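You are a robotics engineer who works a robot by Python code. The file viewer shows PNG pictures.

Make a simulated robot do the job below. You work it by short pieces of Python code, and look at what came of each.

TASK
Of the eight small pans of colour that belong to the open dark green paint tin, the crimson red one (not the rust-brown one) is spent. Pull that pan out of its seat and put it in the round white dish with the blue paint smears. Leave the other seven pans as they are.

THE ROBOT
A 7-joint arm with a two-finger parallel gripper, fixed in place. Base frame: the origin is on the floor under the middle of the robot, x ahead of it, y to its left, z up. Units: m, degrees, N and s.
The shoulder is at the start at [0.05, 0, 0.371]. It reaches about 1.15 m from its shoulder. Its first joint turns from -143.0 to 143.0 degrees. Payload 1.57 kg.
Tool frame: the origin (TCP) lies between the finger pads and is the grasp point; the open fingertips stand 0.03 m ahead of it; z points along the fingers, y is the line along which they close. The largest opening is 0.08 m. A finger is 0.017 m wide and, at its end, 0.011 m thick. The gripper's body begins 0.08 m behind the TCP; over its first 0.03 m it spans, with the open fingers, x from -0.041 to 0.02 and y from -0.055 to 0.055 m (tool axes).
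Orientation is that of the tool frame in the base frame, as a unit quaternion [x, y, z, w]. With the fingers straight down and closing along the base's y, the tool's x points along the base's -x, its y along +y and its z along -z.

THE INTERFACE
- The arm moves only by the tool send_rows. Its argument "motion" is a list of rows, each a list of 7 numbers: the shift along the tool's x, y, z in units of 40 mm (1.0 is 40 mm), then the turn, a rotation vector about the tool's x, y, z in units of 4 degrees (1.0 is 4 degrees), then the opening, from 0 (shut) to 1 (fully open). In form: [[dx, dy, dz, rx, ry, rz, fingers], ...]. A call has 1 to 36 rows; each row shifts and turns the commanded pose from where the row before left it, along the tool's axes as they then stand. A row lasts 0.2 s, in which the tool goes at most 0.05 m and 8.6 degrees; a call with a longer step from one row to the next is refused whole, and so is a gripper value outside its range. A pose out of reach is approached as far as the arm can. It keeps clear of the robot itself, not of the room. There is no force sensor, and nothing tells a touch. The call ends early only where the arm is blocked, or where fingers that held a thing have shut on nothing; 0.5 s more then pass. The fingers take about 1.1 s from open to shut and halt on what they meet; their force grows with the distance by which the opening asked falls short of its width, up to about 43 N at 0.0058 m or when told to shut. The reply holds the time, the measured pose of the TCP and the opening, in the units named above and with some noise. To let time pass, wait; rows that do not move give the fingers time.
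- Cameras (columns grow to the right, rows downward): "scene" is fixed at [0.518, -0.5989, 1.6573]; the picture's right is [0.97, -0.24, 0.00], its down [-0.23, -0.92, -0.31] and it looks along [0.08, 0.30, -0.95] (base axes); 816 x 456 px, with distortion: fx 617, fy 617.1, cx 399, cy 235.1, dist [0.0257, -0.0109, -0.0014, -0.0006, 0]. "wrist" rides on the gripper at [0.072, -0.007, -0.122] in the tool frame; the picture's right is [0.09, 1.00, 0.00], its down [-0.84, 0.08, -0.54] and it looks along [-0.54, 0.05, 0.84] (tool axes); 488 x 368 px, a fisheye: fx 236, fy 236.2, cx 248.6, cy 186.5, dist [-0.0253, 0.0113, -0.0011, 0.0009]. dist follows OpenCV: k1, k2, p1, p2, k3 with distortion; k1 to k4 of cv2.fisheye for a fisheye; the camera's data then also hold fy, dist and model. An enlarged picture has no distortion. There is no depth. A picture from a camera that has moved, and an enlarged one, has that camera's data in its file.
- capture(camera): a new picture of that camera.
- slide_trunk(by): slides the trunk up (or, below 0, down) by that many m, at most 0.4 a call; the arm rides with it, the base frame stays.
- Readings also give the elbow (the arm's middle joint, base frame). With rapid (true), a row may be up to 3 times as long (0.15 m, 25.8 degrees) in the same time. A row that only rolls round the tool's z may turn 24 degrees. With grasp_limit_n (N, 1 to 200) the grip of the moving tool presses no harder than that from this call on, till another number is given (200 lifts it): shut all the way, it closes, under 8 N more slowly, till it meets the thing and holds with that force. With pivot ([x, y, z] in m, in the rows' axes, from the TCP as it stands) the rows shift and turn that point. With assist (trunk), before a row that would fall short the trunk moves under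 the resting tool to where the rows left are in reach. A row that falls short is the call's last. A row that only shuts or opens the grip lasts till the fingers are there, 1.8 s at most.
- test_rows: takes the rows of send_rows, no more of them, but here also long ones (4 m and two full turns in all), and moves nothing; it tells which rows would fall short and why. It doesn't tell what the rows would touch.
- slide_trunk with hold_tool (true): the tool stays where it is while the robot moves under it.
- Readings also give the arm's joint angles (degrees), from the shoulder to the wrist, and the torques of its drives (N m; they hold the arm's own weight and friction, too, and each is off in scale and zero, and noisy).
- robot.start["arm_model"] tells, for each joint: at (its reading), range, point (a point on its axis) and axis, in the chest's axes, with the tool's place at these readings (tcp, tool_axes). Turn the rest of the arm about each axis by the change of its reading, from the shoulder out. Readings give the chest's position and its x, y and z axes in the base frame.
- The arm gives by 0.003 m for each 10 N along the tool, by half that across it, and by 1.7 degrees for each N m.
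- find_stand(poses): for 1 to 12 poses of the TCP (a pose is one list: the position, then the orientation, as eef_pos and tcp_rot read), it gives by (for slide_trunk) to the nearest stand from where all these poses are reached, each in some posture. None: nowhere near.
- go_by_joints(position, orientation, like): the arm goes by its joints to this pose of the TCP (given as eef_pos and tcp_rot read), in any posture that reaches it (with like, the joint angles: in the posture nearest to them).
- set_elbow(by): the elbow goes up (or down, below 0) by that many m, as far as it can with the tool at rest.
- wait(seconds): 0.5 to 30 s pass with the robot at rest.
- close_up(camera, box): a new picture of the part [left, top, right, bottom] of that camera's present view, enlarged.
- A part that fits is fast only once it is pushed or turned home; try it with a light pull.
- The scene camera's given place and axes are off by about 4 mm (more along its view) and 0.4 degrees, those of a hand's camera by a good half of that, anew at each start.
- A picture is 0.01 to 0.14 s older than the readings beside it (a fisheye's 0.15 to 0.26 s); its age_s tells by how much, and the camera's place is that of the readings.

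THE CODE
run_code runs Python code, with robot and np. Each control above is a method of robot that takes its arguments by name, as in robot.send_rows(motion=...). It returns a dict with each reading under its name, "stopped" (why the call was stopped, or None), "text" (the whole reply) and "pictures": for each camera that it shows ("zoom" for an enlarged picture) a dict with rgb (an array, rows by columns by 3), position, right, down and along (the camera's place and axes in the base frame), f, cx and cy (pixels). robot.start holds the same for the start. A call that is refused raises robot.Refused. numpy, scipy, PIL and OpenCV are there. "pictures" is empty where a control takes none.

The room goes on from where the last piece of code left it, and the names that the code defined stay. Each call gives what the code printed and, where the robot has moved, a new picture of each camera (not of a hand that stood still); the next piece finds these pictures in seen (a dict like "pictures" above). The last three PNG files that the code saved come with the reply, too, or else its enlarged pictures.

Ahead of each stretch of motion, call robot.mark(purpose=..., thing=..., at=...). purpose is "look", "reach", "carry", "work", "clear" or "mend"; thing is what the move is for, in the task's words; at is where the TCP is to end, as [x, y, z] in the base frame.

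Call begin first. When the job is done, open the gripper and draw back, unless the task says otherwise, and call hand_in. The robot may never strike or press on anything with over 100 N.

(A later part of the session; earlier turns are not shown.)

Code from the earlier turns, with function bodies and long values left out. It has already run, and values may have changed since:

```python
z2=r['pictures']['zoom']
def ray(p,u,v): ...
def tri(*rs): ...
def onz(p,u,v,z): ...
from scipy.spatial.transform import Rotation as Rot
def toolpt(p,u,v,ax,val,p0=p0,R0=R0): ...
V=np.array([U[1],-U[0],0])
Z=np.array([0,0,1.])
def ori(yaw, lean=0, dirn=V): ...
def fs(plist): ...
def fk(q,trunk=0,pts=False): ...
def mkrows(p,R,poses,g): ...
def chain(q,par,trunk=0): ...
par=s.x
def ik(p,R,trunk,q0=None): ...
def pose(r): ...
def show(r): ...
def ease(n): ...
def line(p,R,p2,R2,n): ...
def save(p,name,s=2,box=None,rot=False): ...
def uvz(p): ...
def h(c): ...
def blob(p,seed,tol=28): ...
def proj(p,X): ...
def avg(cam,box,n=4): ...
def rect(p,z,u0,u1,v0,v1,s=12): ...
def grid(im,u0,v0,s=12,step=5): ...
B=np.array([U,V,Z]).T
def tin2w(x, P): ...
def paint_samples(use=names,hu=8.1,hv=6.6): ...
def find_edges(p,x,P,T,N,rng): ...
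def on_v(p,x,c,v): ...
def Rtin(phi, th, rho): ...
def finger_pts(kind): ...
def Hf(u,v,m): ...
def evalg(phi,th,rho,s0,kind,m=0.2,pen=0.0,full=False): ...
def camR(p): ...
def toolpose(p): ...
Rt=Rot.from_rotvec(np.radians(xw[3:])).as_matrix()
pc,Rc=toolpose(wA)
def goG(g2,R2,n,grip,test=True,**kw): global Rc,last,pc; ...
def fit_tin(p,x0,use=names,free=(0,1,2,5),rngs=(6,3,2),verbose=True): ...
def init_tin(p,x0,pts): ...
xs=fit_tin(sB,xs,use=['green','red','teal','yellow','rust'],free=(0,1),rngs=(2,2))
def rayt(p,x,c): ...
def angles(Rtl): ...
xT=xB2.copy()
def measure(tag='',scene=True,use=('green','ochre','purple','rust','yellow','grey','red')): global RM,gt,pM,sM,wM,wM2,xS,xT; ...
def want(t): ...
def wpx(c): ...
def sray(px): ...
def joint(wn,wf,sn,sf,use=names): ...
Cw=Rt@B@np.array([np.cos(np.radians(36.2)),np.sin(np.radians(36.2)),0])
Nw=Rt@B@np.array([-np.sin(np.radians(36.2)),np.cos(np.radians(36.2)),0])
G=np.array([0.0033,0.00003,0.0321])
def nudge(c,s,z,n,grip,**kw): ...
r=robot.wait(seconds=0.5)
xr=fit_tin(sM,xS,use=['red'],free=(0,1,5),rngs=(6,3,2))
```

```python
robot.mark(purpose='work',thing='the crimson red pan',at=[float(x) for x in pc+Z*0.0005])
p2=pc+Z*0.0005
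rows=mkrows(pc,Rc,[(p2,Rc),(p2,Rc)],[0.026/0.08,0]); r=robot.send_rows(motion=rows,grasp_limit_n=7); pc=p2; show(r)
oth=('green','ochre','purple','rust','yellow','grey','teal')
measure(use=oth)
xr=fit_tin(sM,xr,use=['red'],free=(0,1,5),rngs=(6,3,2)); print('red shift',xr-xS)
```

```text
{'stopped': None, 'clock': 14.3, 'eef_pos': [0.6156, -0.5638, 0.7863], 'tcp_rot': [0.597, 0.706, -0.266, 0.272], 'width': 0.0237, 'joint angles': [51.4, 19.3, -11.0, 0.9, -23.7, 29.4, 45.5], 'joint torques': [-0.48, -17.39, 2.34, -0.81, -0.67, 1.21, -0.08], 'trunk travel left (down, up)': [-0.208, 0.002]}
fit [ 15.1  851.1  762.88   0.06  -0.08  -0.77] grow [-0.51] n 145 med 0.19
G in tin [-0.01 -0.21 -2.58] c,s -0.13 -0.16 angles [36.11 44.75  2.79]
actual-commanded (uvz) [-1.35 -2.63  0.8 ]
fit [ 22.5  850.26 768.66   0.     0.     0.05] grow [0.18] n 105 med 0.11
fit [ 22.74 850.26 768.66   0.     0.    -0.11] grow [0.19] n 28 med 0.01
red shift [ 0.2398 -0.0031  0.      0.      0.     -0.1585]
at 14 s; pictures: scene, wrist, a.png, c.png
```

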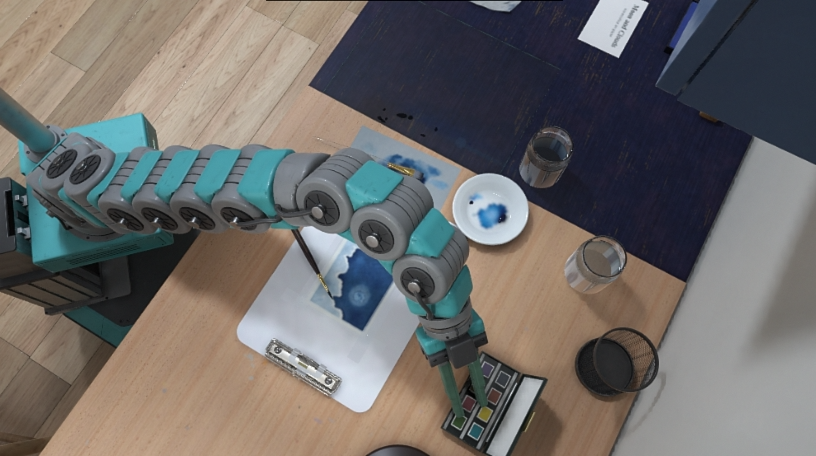

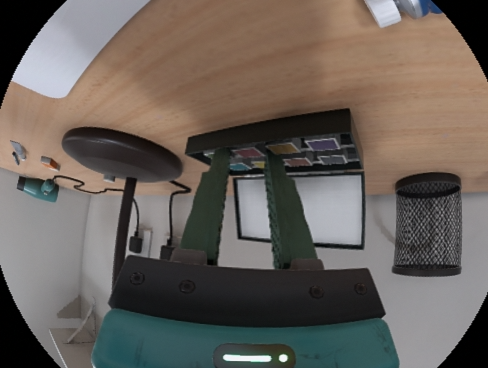

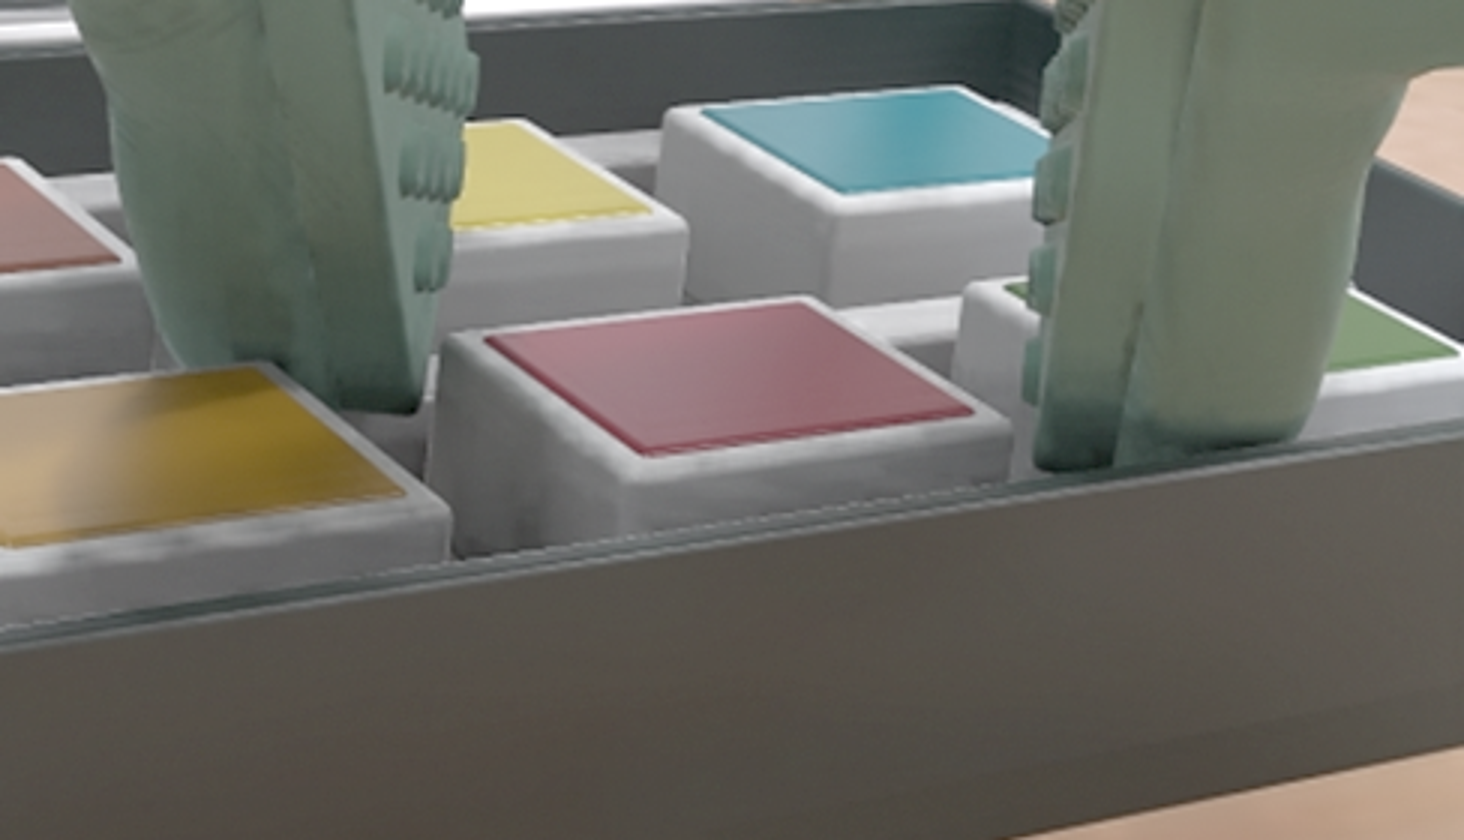

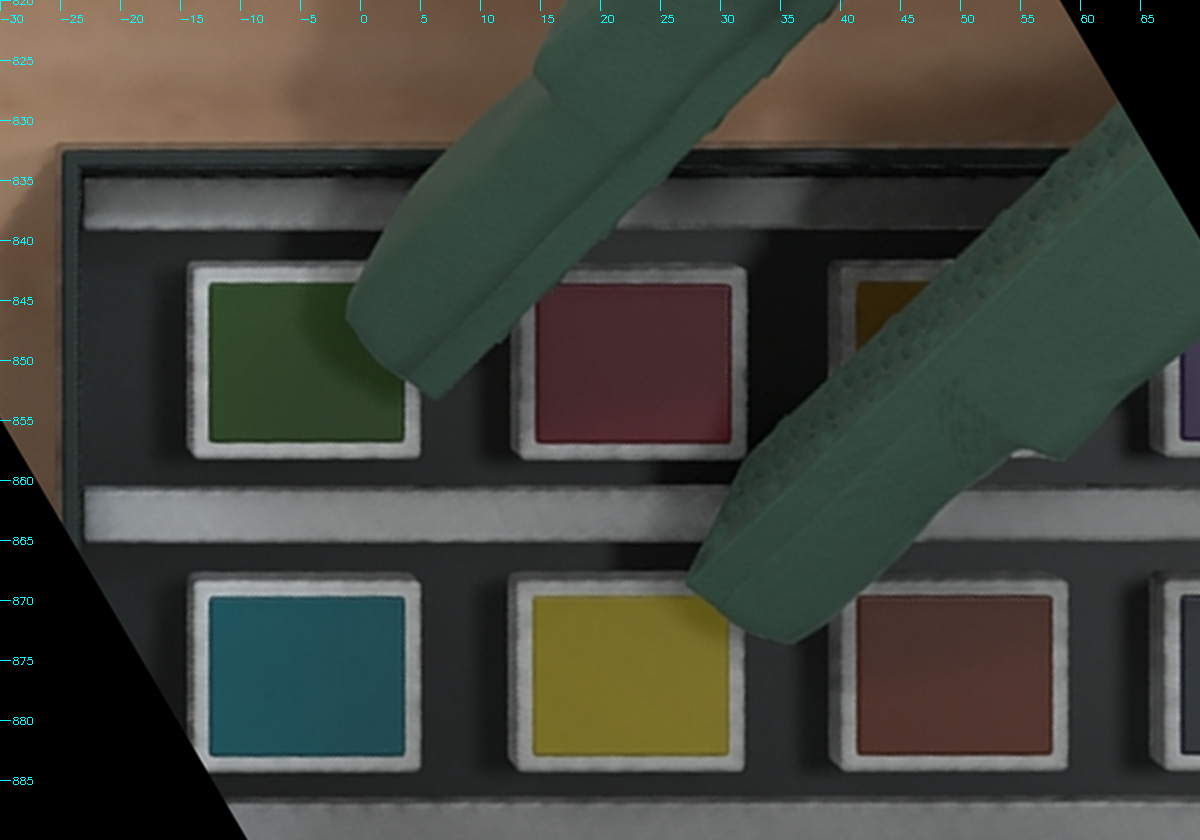

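```python
robot.mark(purpose='work',thing='the crimson red pan',at=[float(x) for x in pc+Z*0.007])
r=nudge(0,0,7,7,0)
measure(use=oth)
xr=fit_tin(sM,xr,use=['red'],free=(0,1,5),rngs=(6,3,2)); print('red shift',xr-xS)
```

```text
{'stopped': None, 'clock': 15.9, 'eef_pos': [0.6173, -0.5666, 0.7935], 'tcp_rot': [0.596, 0.708, -0.265, 0.272], 'width': 0.0237, 'joint angles': [50.9, 20.0, -10.7, -0.5, -24.7, 30.6, 43.7], 'joint torques': [-0.15, -22.78, 2.11, -4.62, -1.18, -0.47, -0.02], 'trunk travel left (down, up)': [-0.208, 0.002]}
fit [ 15.79 851.96 763.56   0.06  -0.08  -0.82] grow [-0.52] n 152 med 0.15
G in tin [-0.13  0.09  3.35] c,s -0.05 0.15 angles [36.17 44.49  2.97]
actual-commanded (uvz) [-0.79 -1.48  0.4 ]
fit [ 22.53 850.23 768.66   0.     0.     0.05] grow [0.18] n 104 med 0.1
fit [ 22.91 851.02 768.66   0.     0.    -0.06] grow [0.46] n 28 med 0.05
red shift [ 0.3844  0.7869  0.      0.      0.     -0.1075]
at 16 s; pictures: scene, wrist, a.png, c.png
```

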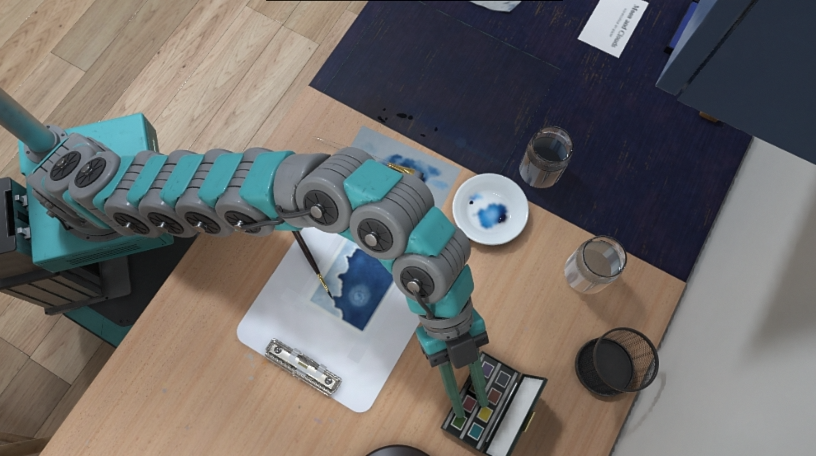

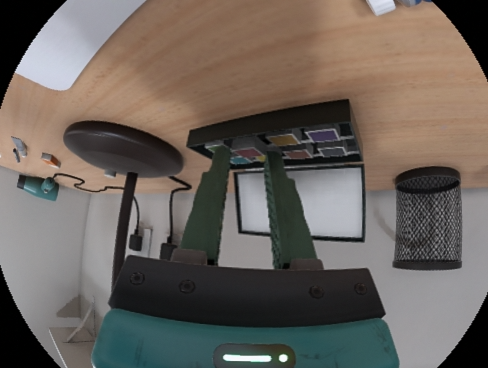

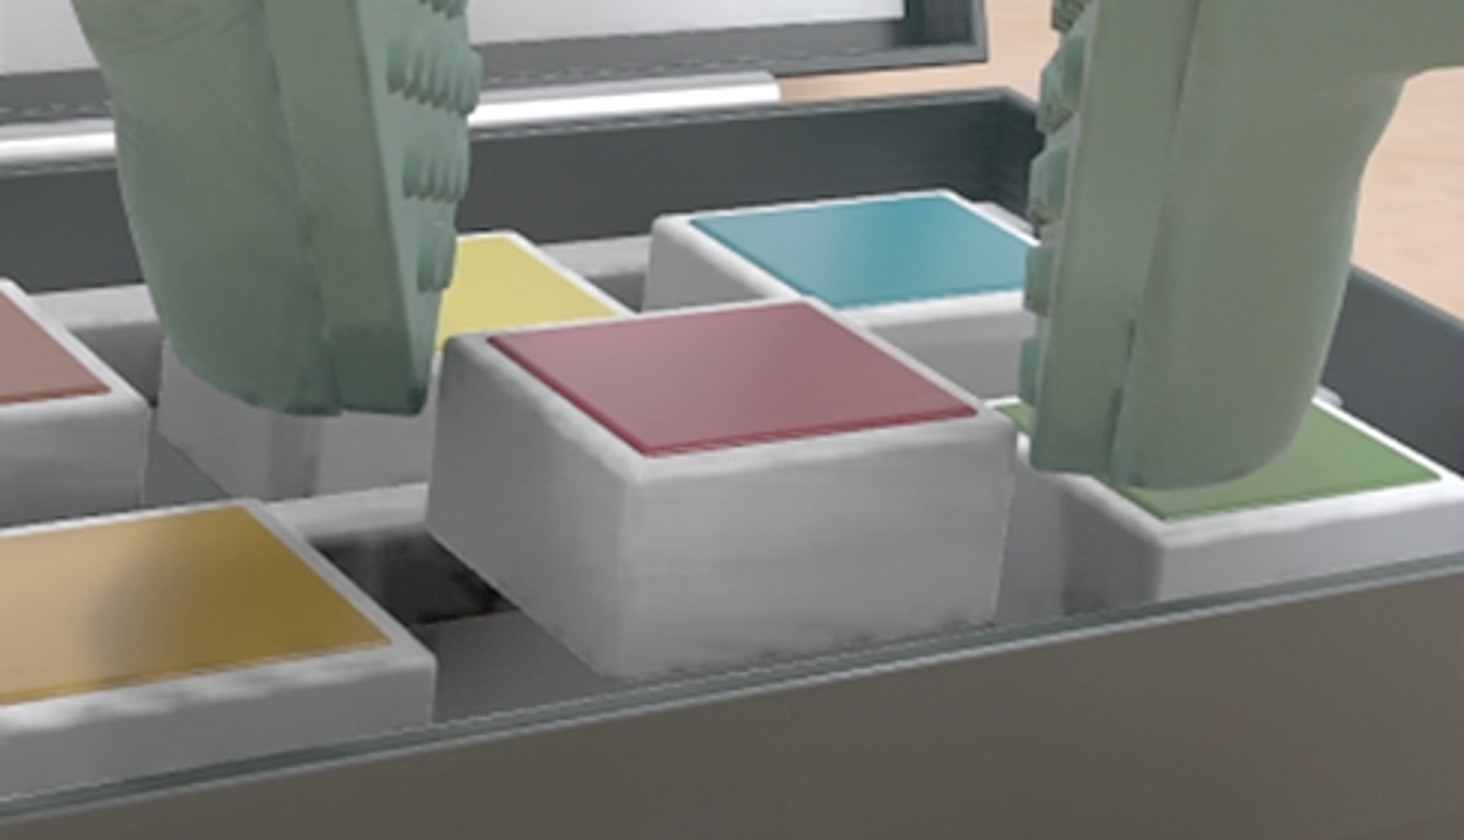

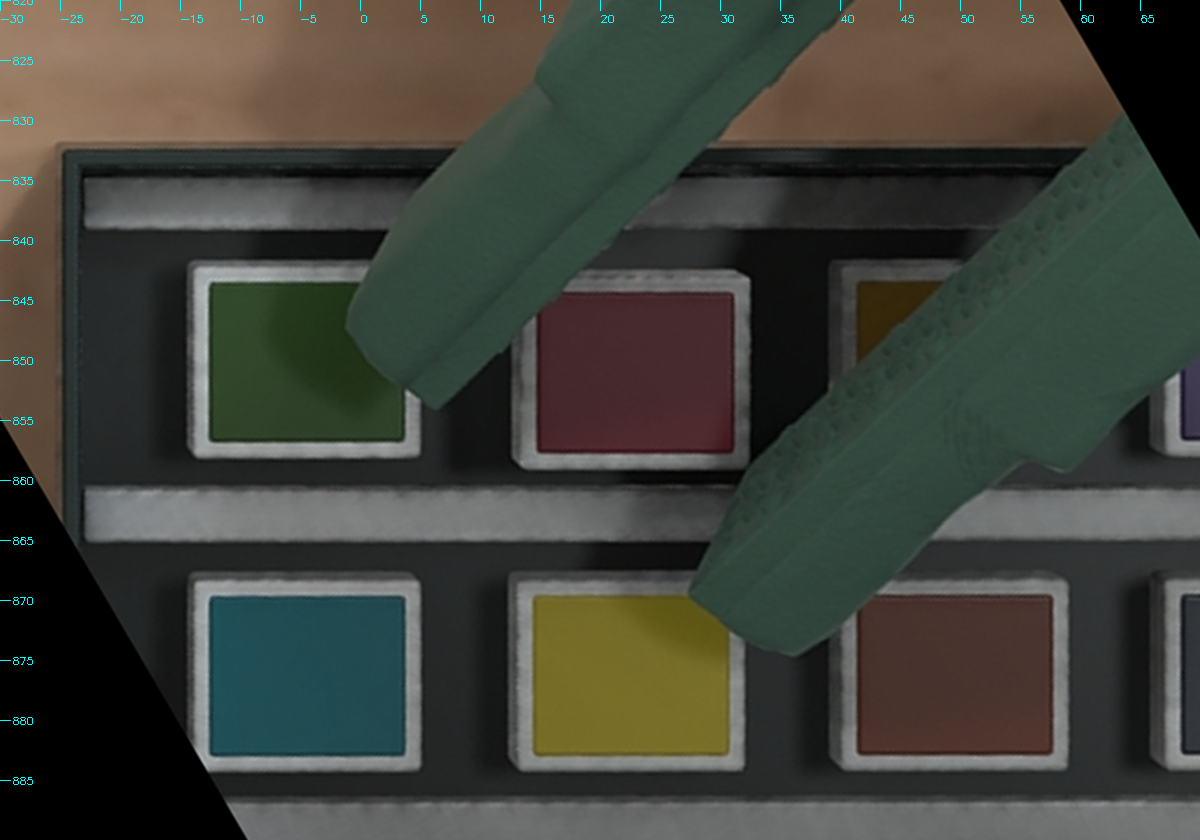

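```python
print('pan corner top/bottom',on_v(wM2,xT,wpx((625,478)),-7.8),on_v(wM2,xT,wpx((612,680)),-7.8),'G z',gt[2])
off=B@np.array([-6,3.1,-5.5])/1000
dc=np.mean([onz(z2,*c,0.777) for c in [(233,240),(547,250),(390,96),(395,391)]],0)+off
b1=onz(z2,437,282,0.762)+off; b2=onz(z2,310,215,0.762)+off; print(dc,b1,b2)
place=dc+(dc-b1)*[1,1,0]/np.linalg.norm((dc-b1)[:2])*0.003
g0=pc+Rc@G; g3=np.r_[place[:2],0.797]
Rd=Rot.from_euler('z',35,degrees=True).as_matrix()@Rc
pre=[g0+np.array(B@[0,v,z])/1000 for v,z in[(0,1.5),(-0.2,4.5),(-1,8.5),(-3,13)]]
c0=pre[-1]; c1=c0+B@np.array([0.02,-0.05,0.05]); c2=g3+B@np.array([-0.05,0.0,0.035])
n=17; ps=[(g-Rc@G,Rc) for g in pre]
for i in range(1,n+1):
    t=i/n; s=0.4*t*(1-t)**2+3*t*t-2*t**3
    g=(1-s)**3*c0+3*s*(1-s)**2*c1+3*s*s*(1-s)*c2+s**3*g3; R=Rot.from_euler('z',35*s,degrees=True).as_matrix()@Rc
    ps.append((g-R@G,R))
q=np.array(last['joint angles']); ok=True
for p,R in ps:
    q,e=ik(p,R,0.117,q); P=chain(q,par,0.117)[1]; ze=np.interp(0.3736,P@V,P[:,2]); ok&=(e<0.5 and ze>0.82)
    print(uvz(p+R@G-g0).round(0),round(e,1),round(ze,3))
rows=mkrows(pc,Rc,ps,0); t=robot.test_rows(motion=rows)['text']; print(t,ok)
if ok and 'every row' in t:
    robot.mark(purpose='carry',thing='the crimson red pan, to the round white dish',at=[float(x) for x in np.r_[place[:2],0.762]-Rd@G])
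    last=robot.send_rows(motion=rows); pc,Rc=ps[-1]; show(last)
    wD=avg('wrist',[160,40,340,200],2); sD=avg('scene',[440,165,545,255],2); save(wD,'a.png'); save(sD,'b.png')
```

```text
pan corner top/bottom [ 9.9998 -7.8     6.3966] [ 9.4743 -7.8    -2.2092] G z 3.3466472035635335
[ 0.7319 -0.32    0.7715] [ 0.7477 -0.3343  0.7565] [ 0.7091 -0.2969  0.7565]
[0. 0. 1.] 0.0 0.841
[ 0. -0.  4.] 0.0 0.837
[ 0. -1.  8.] 0.0 0.834
[-0. -3. 13.] 0.0 0.835
[ 2. -8. 17.] 0.0 0.859
[  7. -14.  23.] 0.0 0.886
[ 16. -23.  30.] 0.0 0.912
[ 30. -33.  37.] 0.0 0.936
[ 48. -43.  43.] 0.0 0.958
[ 71. -55.  48.] 0.0 0.976
[ 97. -66.  52.] 0.0 0.992
[126. -76.  54.] 0.0 1.001
[155. -86.  54.] 0.0 1.008
[182. -94.  53.] 0.0 1.012
[ 207. -100.   50.] 0.0 1.013
[ 228. -105.   46.] 0.0 1.013
[ 244. -108.   42.] 0.0 1.012
[ 255. -109.   37.] 0.0 1.01
[ 263. -110.   34.] 0.0 1.009
[ 267. -110.   31.] 0.0 1.008
[ 268. -110.   30.] 0.0 1.007
every row is in reach True
{'stopped': None, 'clock': 21.0, 'eef_pos': [0.7166, -0.3019, 0.8231], 'tcp_rot': [0.358, 0.853, -0.172, 0.338], 'width': 0.0237, 'joint angles': [36.7, 10.4, -13.0, 11.2, -1.9, 20.9, 31.1], 'joint torques': [0.31, -17.91, 4.56, -4.62, -0.69, -0.43, 0.02], 'trunk travel left (down, up)': [-0.208, 0.002]}
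at 21 s; pictures: scene, wrist, a.png, b.png
```

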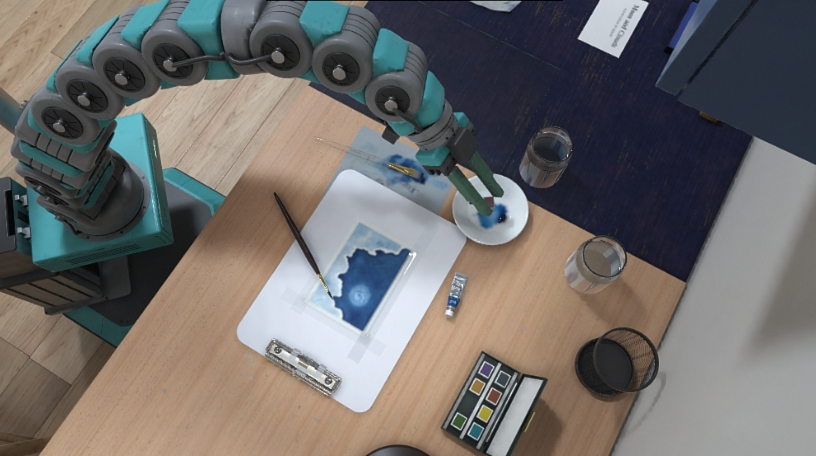

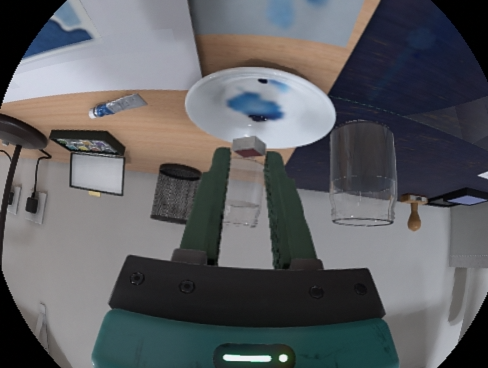

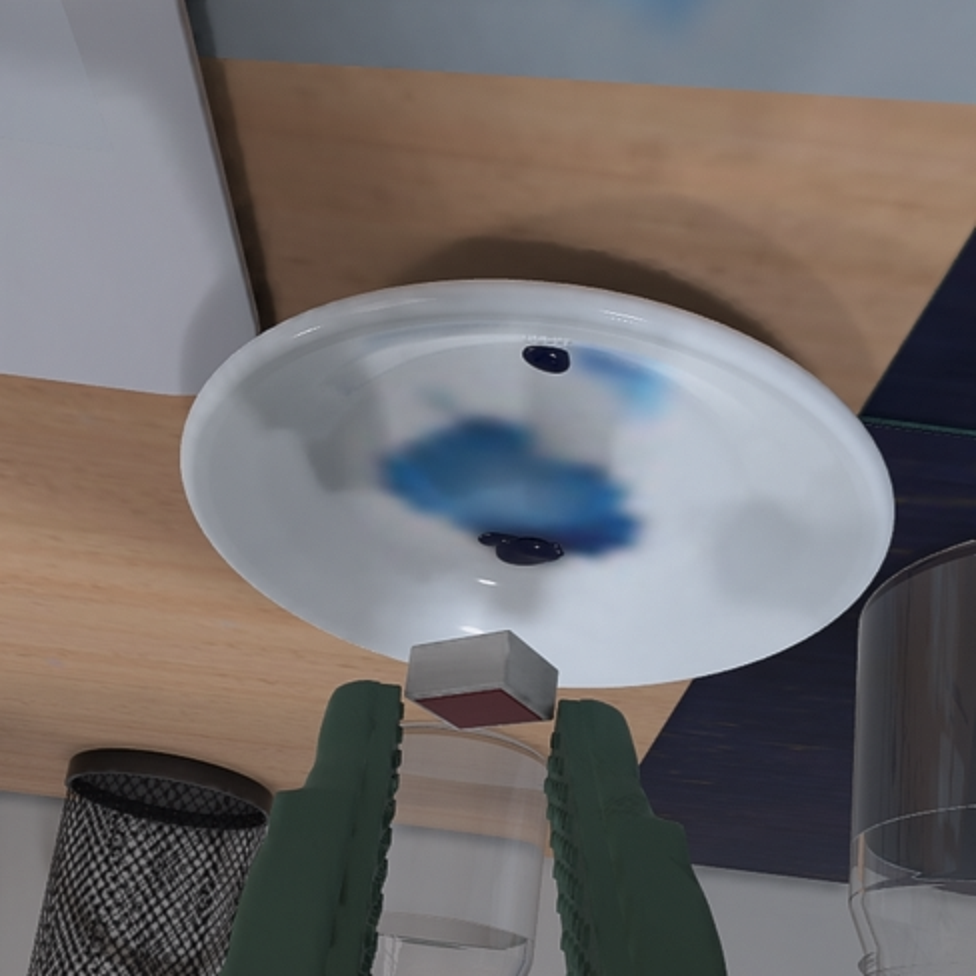

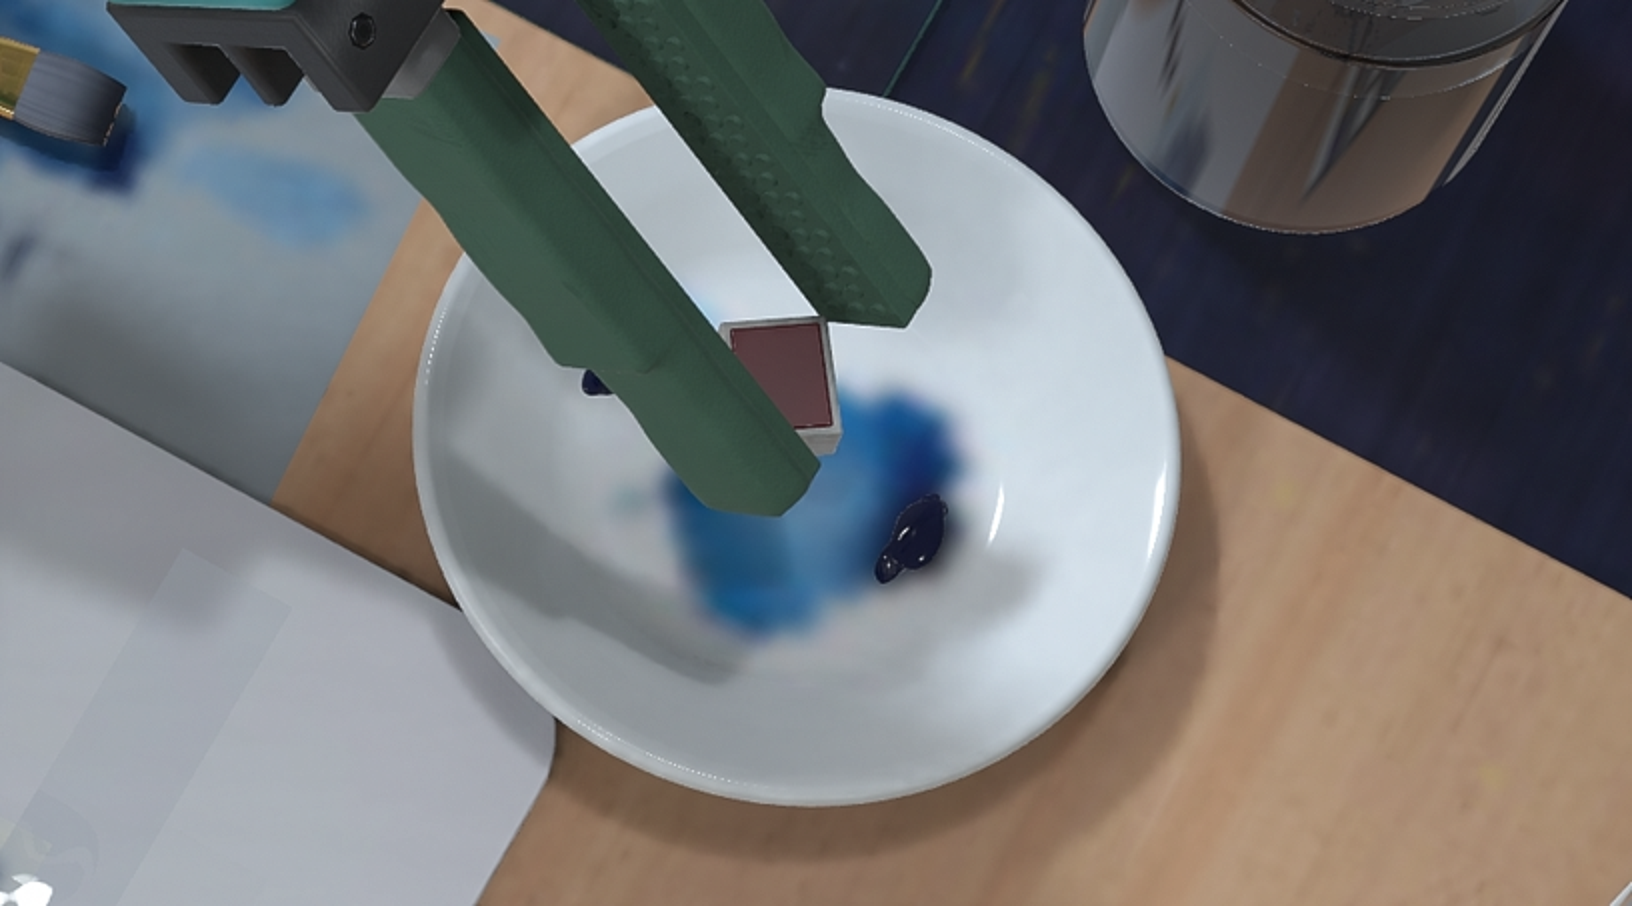

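```python
Ps=[]
for a,b in [((819,324),(543,719)),((832,425),(459,727)),((731,329),(500,689))]:
    X,e=tri(ray(sD,*h(a)),ray(wD,*h(b))); Ps.append(X); print('pan',X,e)
pcx=(Ps[1]+Ps[2])/2
for p,a,b in [(sD,h((918,532)),(530,550)),(sD,h((888,568)),(489,539)),(z2,(310,215),(546,358)),(sD,h((628,497)),(442,402)),(sD,h((915,462)),(598,537))]:
    X,e=tri(ray(p,*a),ray(wD,*h(b))); print('dish',X,e,((X-pcx)*1000).round(1))
pD,RD=toolpose(wD); print(pD+RD@G,pc+Rc@G,pcx)
print(tri(ray(sD,*h((271,501))),ray(wD,*h((197,57)))))
print(np.mean([onz(z2,*c,0.772) for c in [(233,240),(547,250),(390,96),(395,391)]],0))
```

```text
pan [ 0.7341 -0.3059  0.8032] [0.0017, 0.0017]
pan [ 0.7313 -0.3215  0.803 ] [0.0018, 0.0018]
pan [ 0.7212 -0.3035  0.8036] [0.0016, 0.0016]
dish [ 0.7497 -0.3274  0.7599] [0.0019, 0.0019] [ 23.5 -15.  -43.4]
dish [ 0.7433 -0.3319  0.7596] [0.0021, 0.0021] [ 17.1 -19.5 -43.7]
dish [ 0.7098 -0.2911  0.7612] [0.0016, 0.0016] [-16.4  21.4 -42.1]
dish [ 0.7085 -0.3107  0.7604] [0.0013, 0.0013] [-17.8   1.7 -42.9]
dish [ 0.7538 -0.3154  0.7584] [0.0011, 0.0011] [ 27.5  -3.  -44.9]
[ 0.7291 -0.3177  0.7974] [ 0.7296 -0.3179  0.797 ] [ 0.7263 -0.3125  0.8033]
(array([ 0.6559, -0.2965,  0.7573]), [0.0008, 0.0008])
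[ 0.7351 -0.3119  0.772 ]
at 21 s; pictures: none, as the robot has not moved
```

```python
g=pc+Rc@G+np.array([0.004,0,-0.035])
robot.mark(purpose='carry',thing='the crimson red pan, into the round white dish',at=[float(x) for x in g-Rc@G])
r=goG(g,Rc,8,0)
wE=avg('wrist',[190,90,310,210],2); sE=avg('scene',[440,165,545,255],2); save(wE,'a.png'); save(sE,'b.png')
```

```text
{'stopped': None, 'clock': 23.1, 'eef_pos': [0.7202, -0.3028, 0.7865], 'tcp_rot': [0.358, 0.853, -0.172, 0.338], 'width': 0.0237, 'joint angles': [36.3, 10.3, -13.7, 13.0, -1.6, 18.7, 32.7], 'joint torques': [0.01, -17.97, 4.32, -4.46, -0.66, -0.36, 0.03], 'trunk travel left (down, up)': [-0.208, 0.002]}
at 23 s; pictures: scene, wrist, a.png, b.png
```

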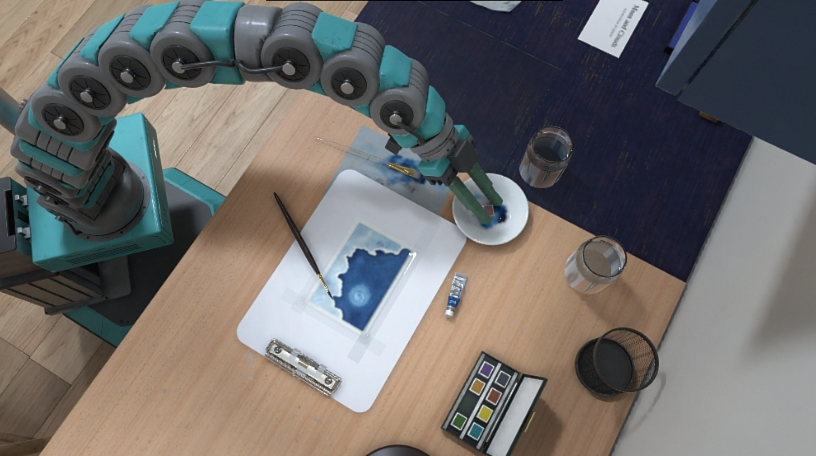

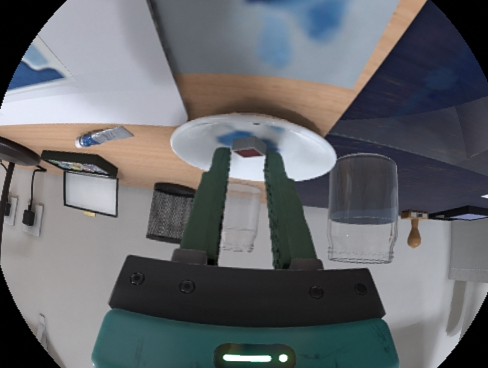

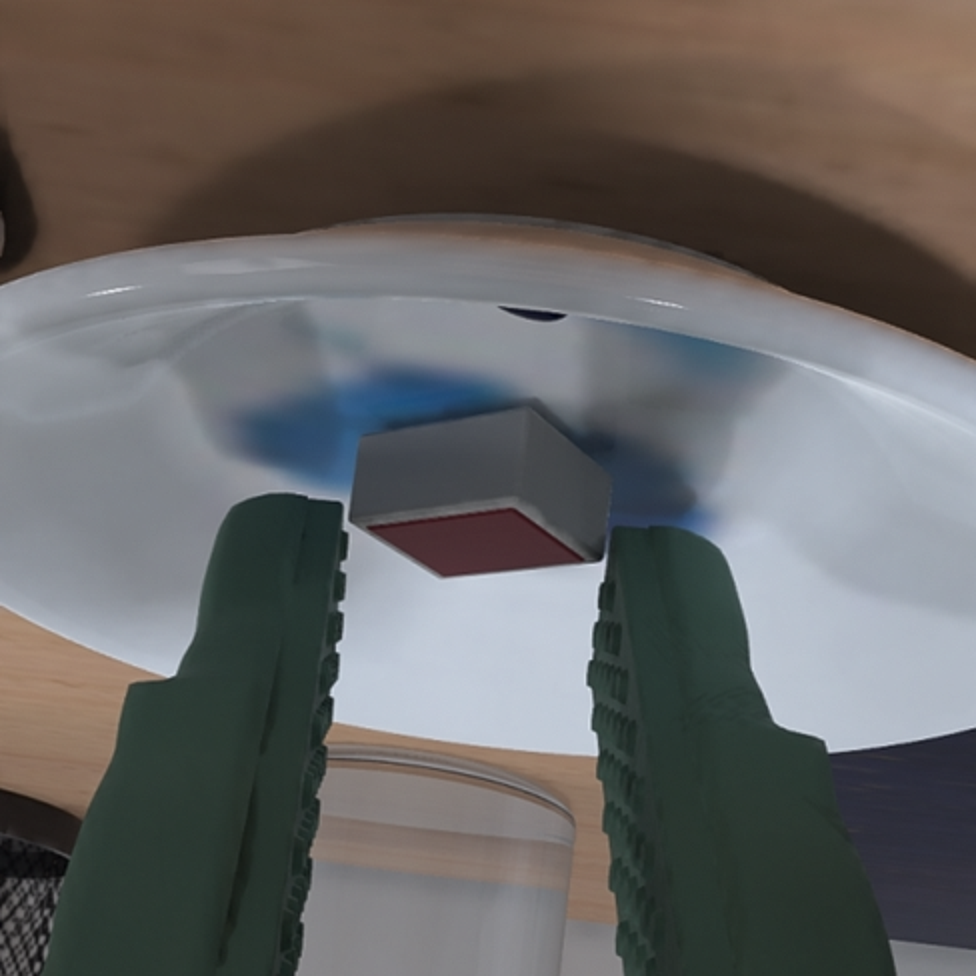

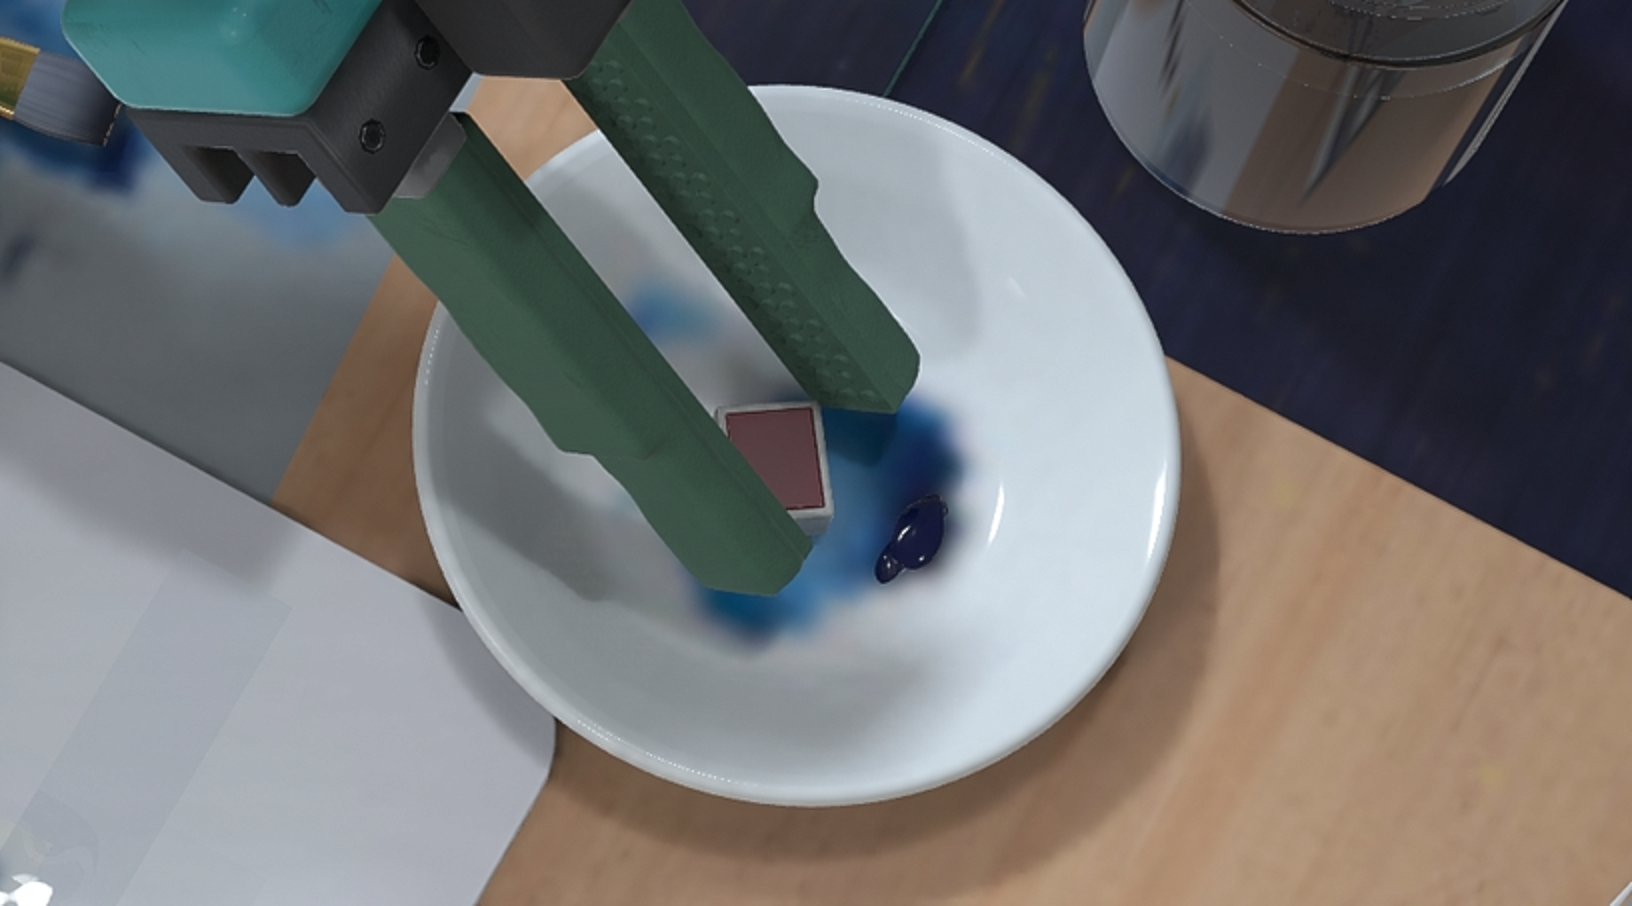

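```python
r=goG(pc+Rc@G-Z*0.001,Rc,2,0,test=False)
gend=pc+Rc@G+Z*0.09-V*0.06
robot.mark(purpose='clear',thing='the crimson red pan in the round white dish',at=[float(x) for x in gend-Rc@G])
r=robot.send_rows(motion=[[0,0,0,0,0,0,0.034/0.08]]); show(r)
if r['width']>0.03:
    r=goG(gend,Rc,8,[0.425,0.425,0.5,0.65,0.8,0.95,1,1])
sF=avg('scene',[440,165,545,255],1); save(sF,'a.png',1)
sG=avg('scene',[425,340,565,456],1); save(sG,'b.png',1)
xe=fit_tin(sG,xs,use=oth,free=(0,1,5),rngs=(4,2,2)); print('tin moved',xe-xs)
for n in oth: print(n,(fit_tin(sG,xe,use=[n],free=(0,1),rngs=(3,2),verbose=False)-xe)[:2].round(2))
```

```text
{'stopped': None, 'clock': 23.5, 'eef_pos': [0.7195, -0.303, 0.7868], 'tcp_rot': [0.358, 0.853, -0.172, 0.338], 'width': 0.0237, 'joint angles': [36.2, 10.2, -13.7, 13.0, -1.6, 18.6, 32.8], 'joint torques': [-0.3, -18.26, 4.48, -4.55, -0.64, -0.44, 0.02], 'trunk travel left (down, up)': [-0.208, 0.002]}
{'stopped': None, 'clock': 24.3, 'eef_pos': [0.7211, -0.3025, 0.7873], 'tcp_rot': [0.358, 0.853, -0.173, 0.338], 'width': 0.0341, 'joint angles': [36.3, 10.3, -13.7, 12.9, -1.6, 18.7, 32.8], 'joint torques': [0.01, -18.14, 4.6, -4.64, -0.69, -0.41, 0.01], 'trunk travel left (down, up)': [-0.208, 0.002]}
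{'stopped': None, 'clock': 26.4, 'eef_pos': [0.6777, -0.2602, 0.8771], 'tcp_rot': [0.356, 0.853, -0.172, 0.341], 'width': 0.0798, 'joint angles': [33.7, 7.7, -12.4, 12.0, -0.6, 22.4, 30.0], 'joint torques': [-0.14, -15.01, 4.49, -3.88, -0.67, -0.49, 0.03], 'trunk travel left (down, up)': [-0.208, 0.002]}
fit [ 22.52 850.1  768.66   0.     0.     0.11] grow [0.01] n 196 med 0.12
tin moved [-0.0395 -0.5554  0.      0.      0.     -0.0151]
green [ 0.05 -0.1 ]
ochre [-0.   -0.09]
purple [-0.04 -0.1 ]
rust [-0.02  0.07]
yellow [0.01 0.07]
grey [-0.04  0.07]
teal [0.04 0.05]
at 26 s; pictures: scene, wrist, a.png, b.png
```

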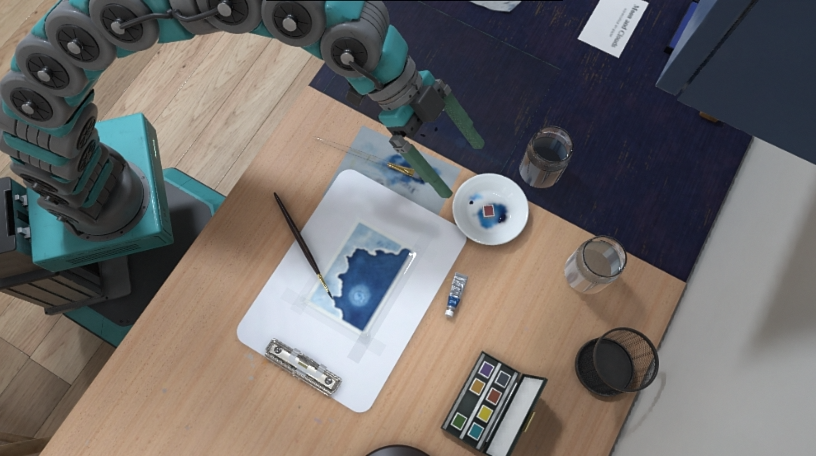

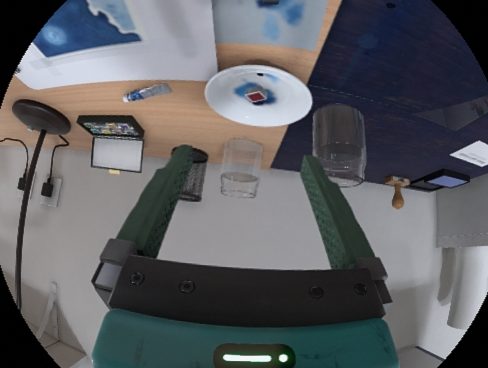

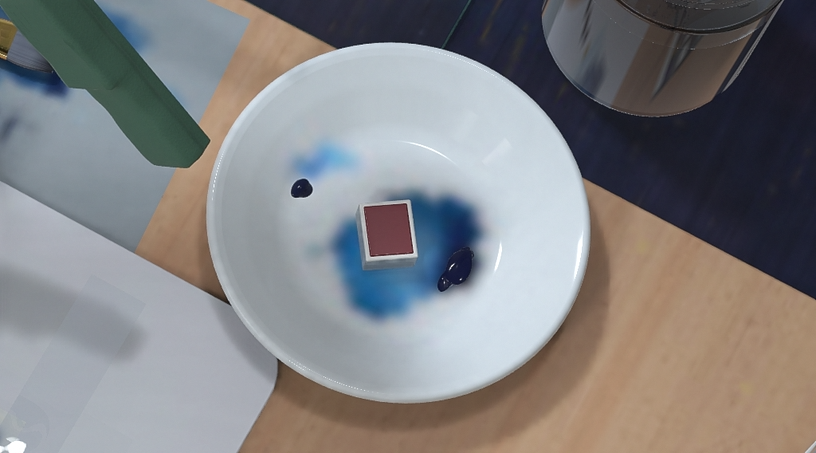

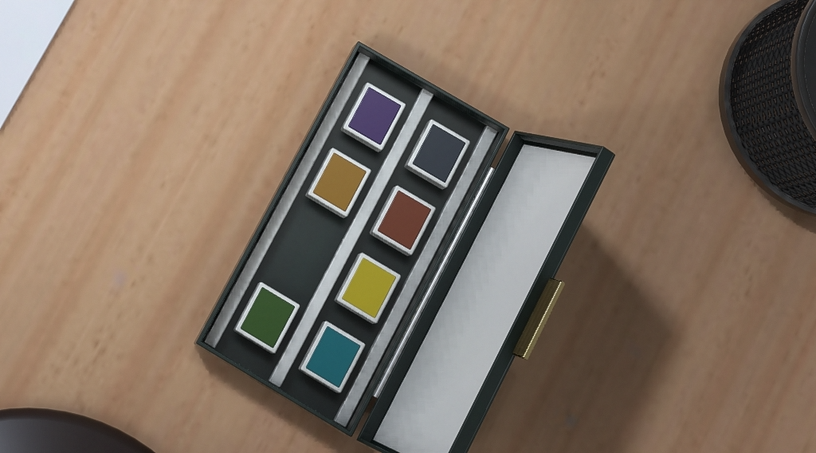

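Request:
hand_in()

```text
Handed in.
```

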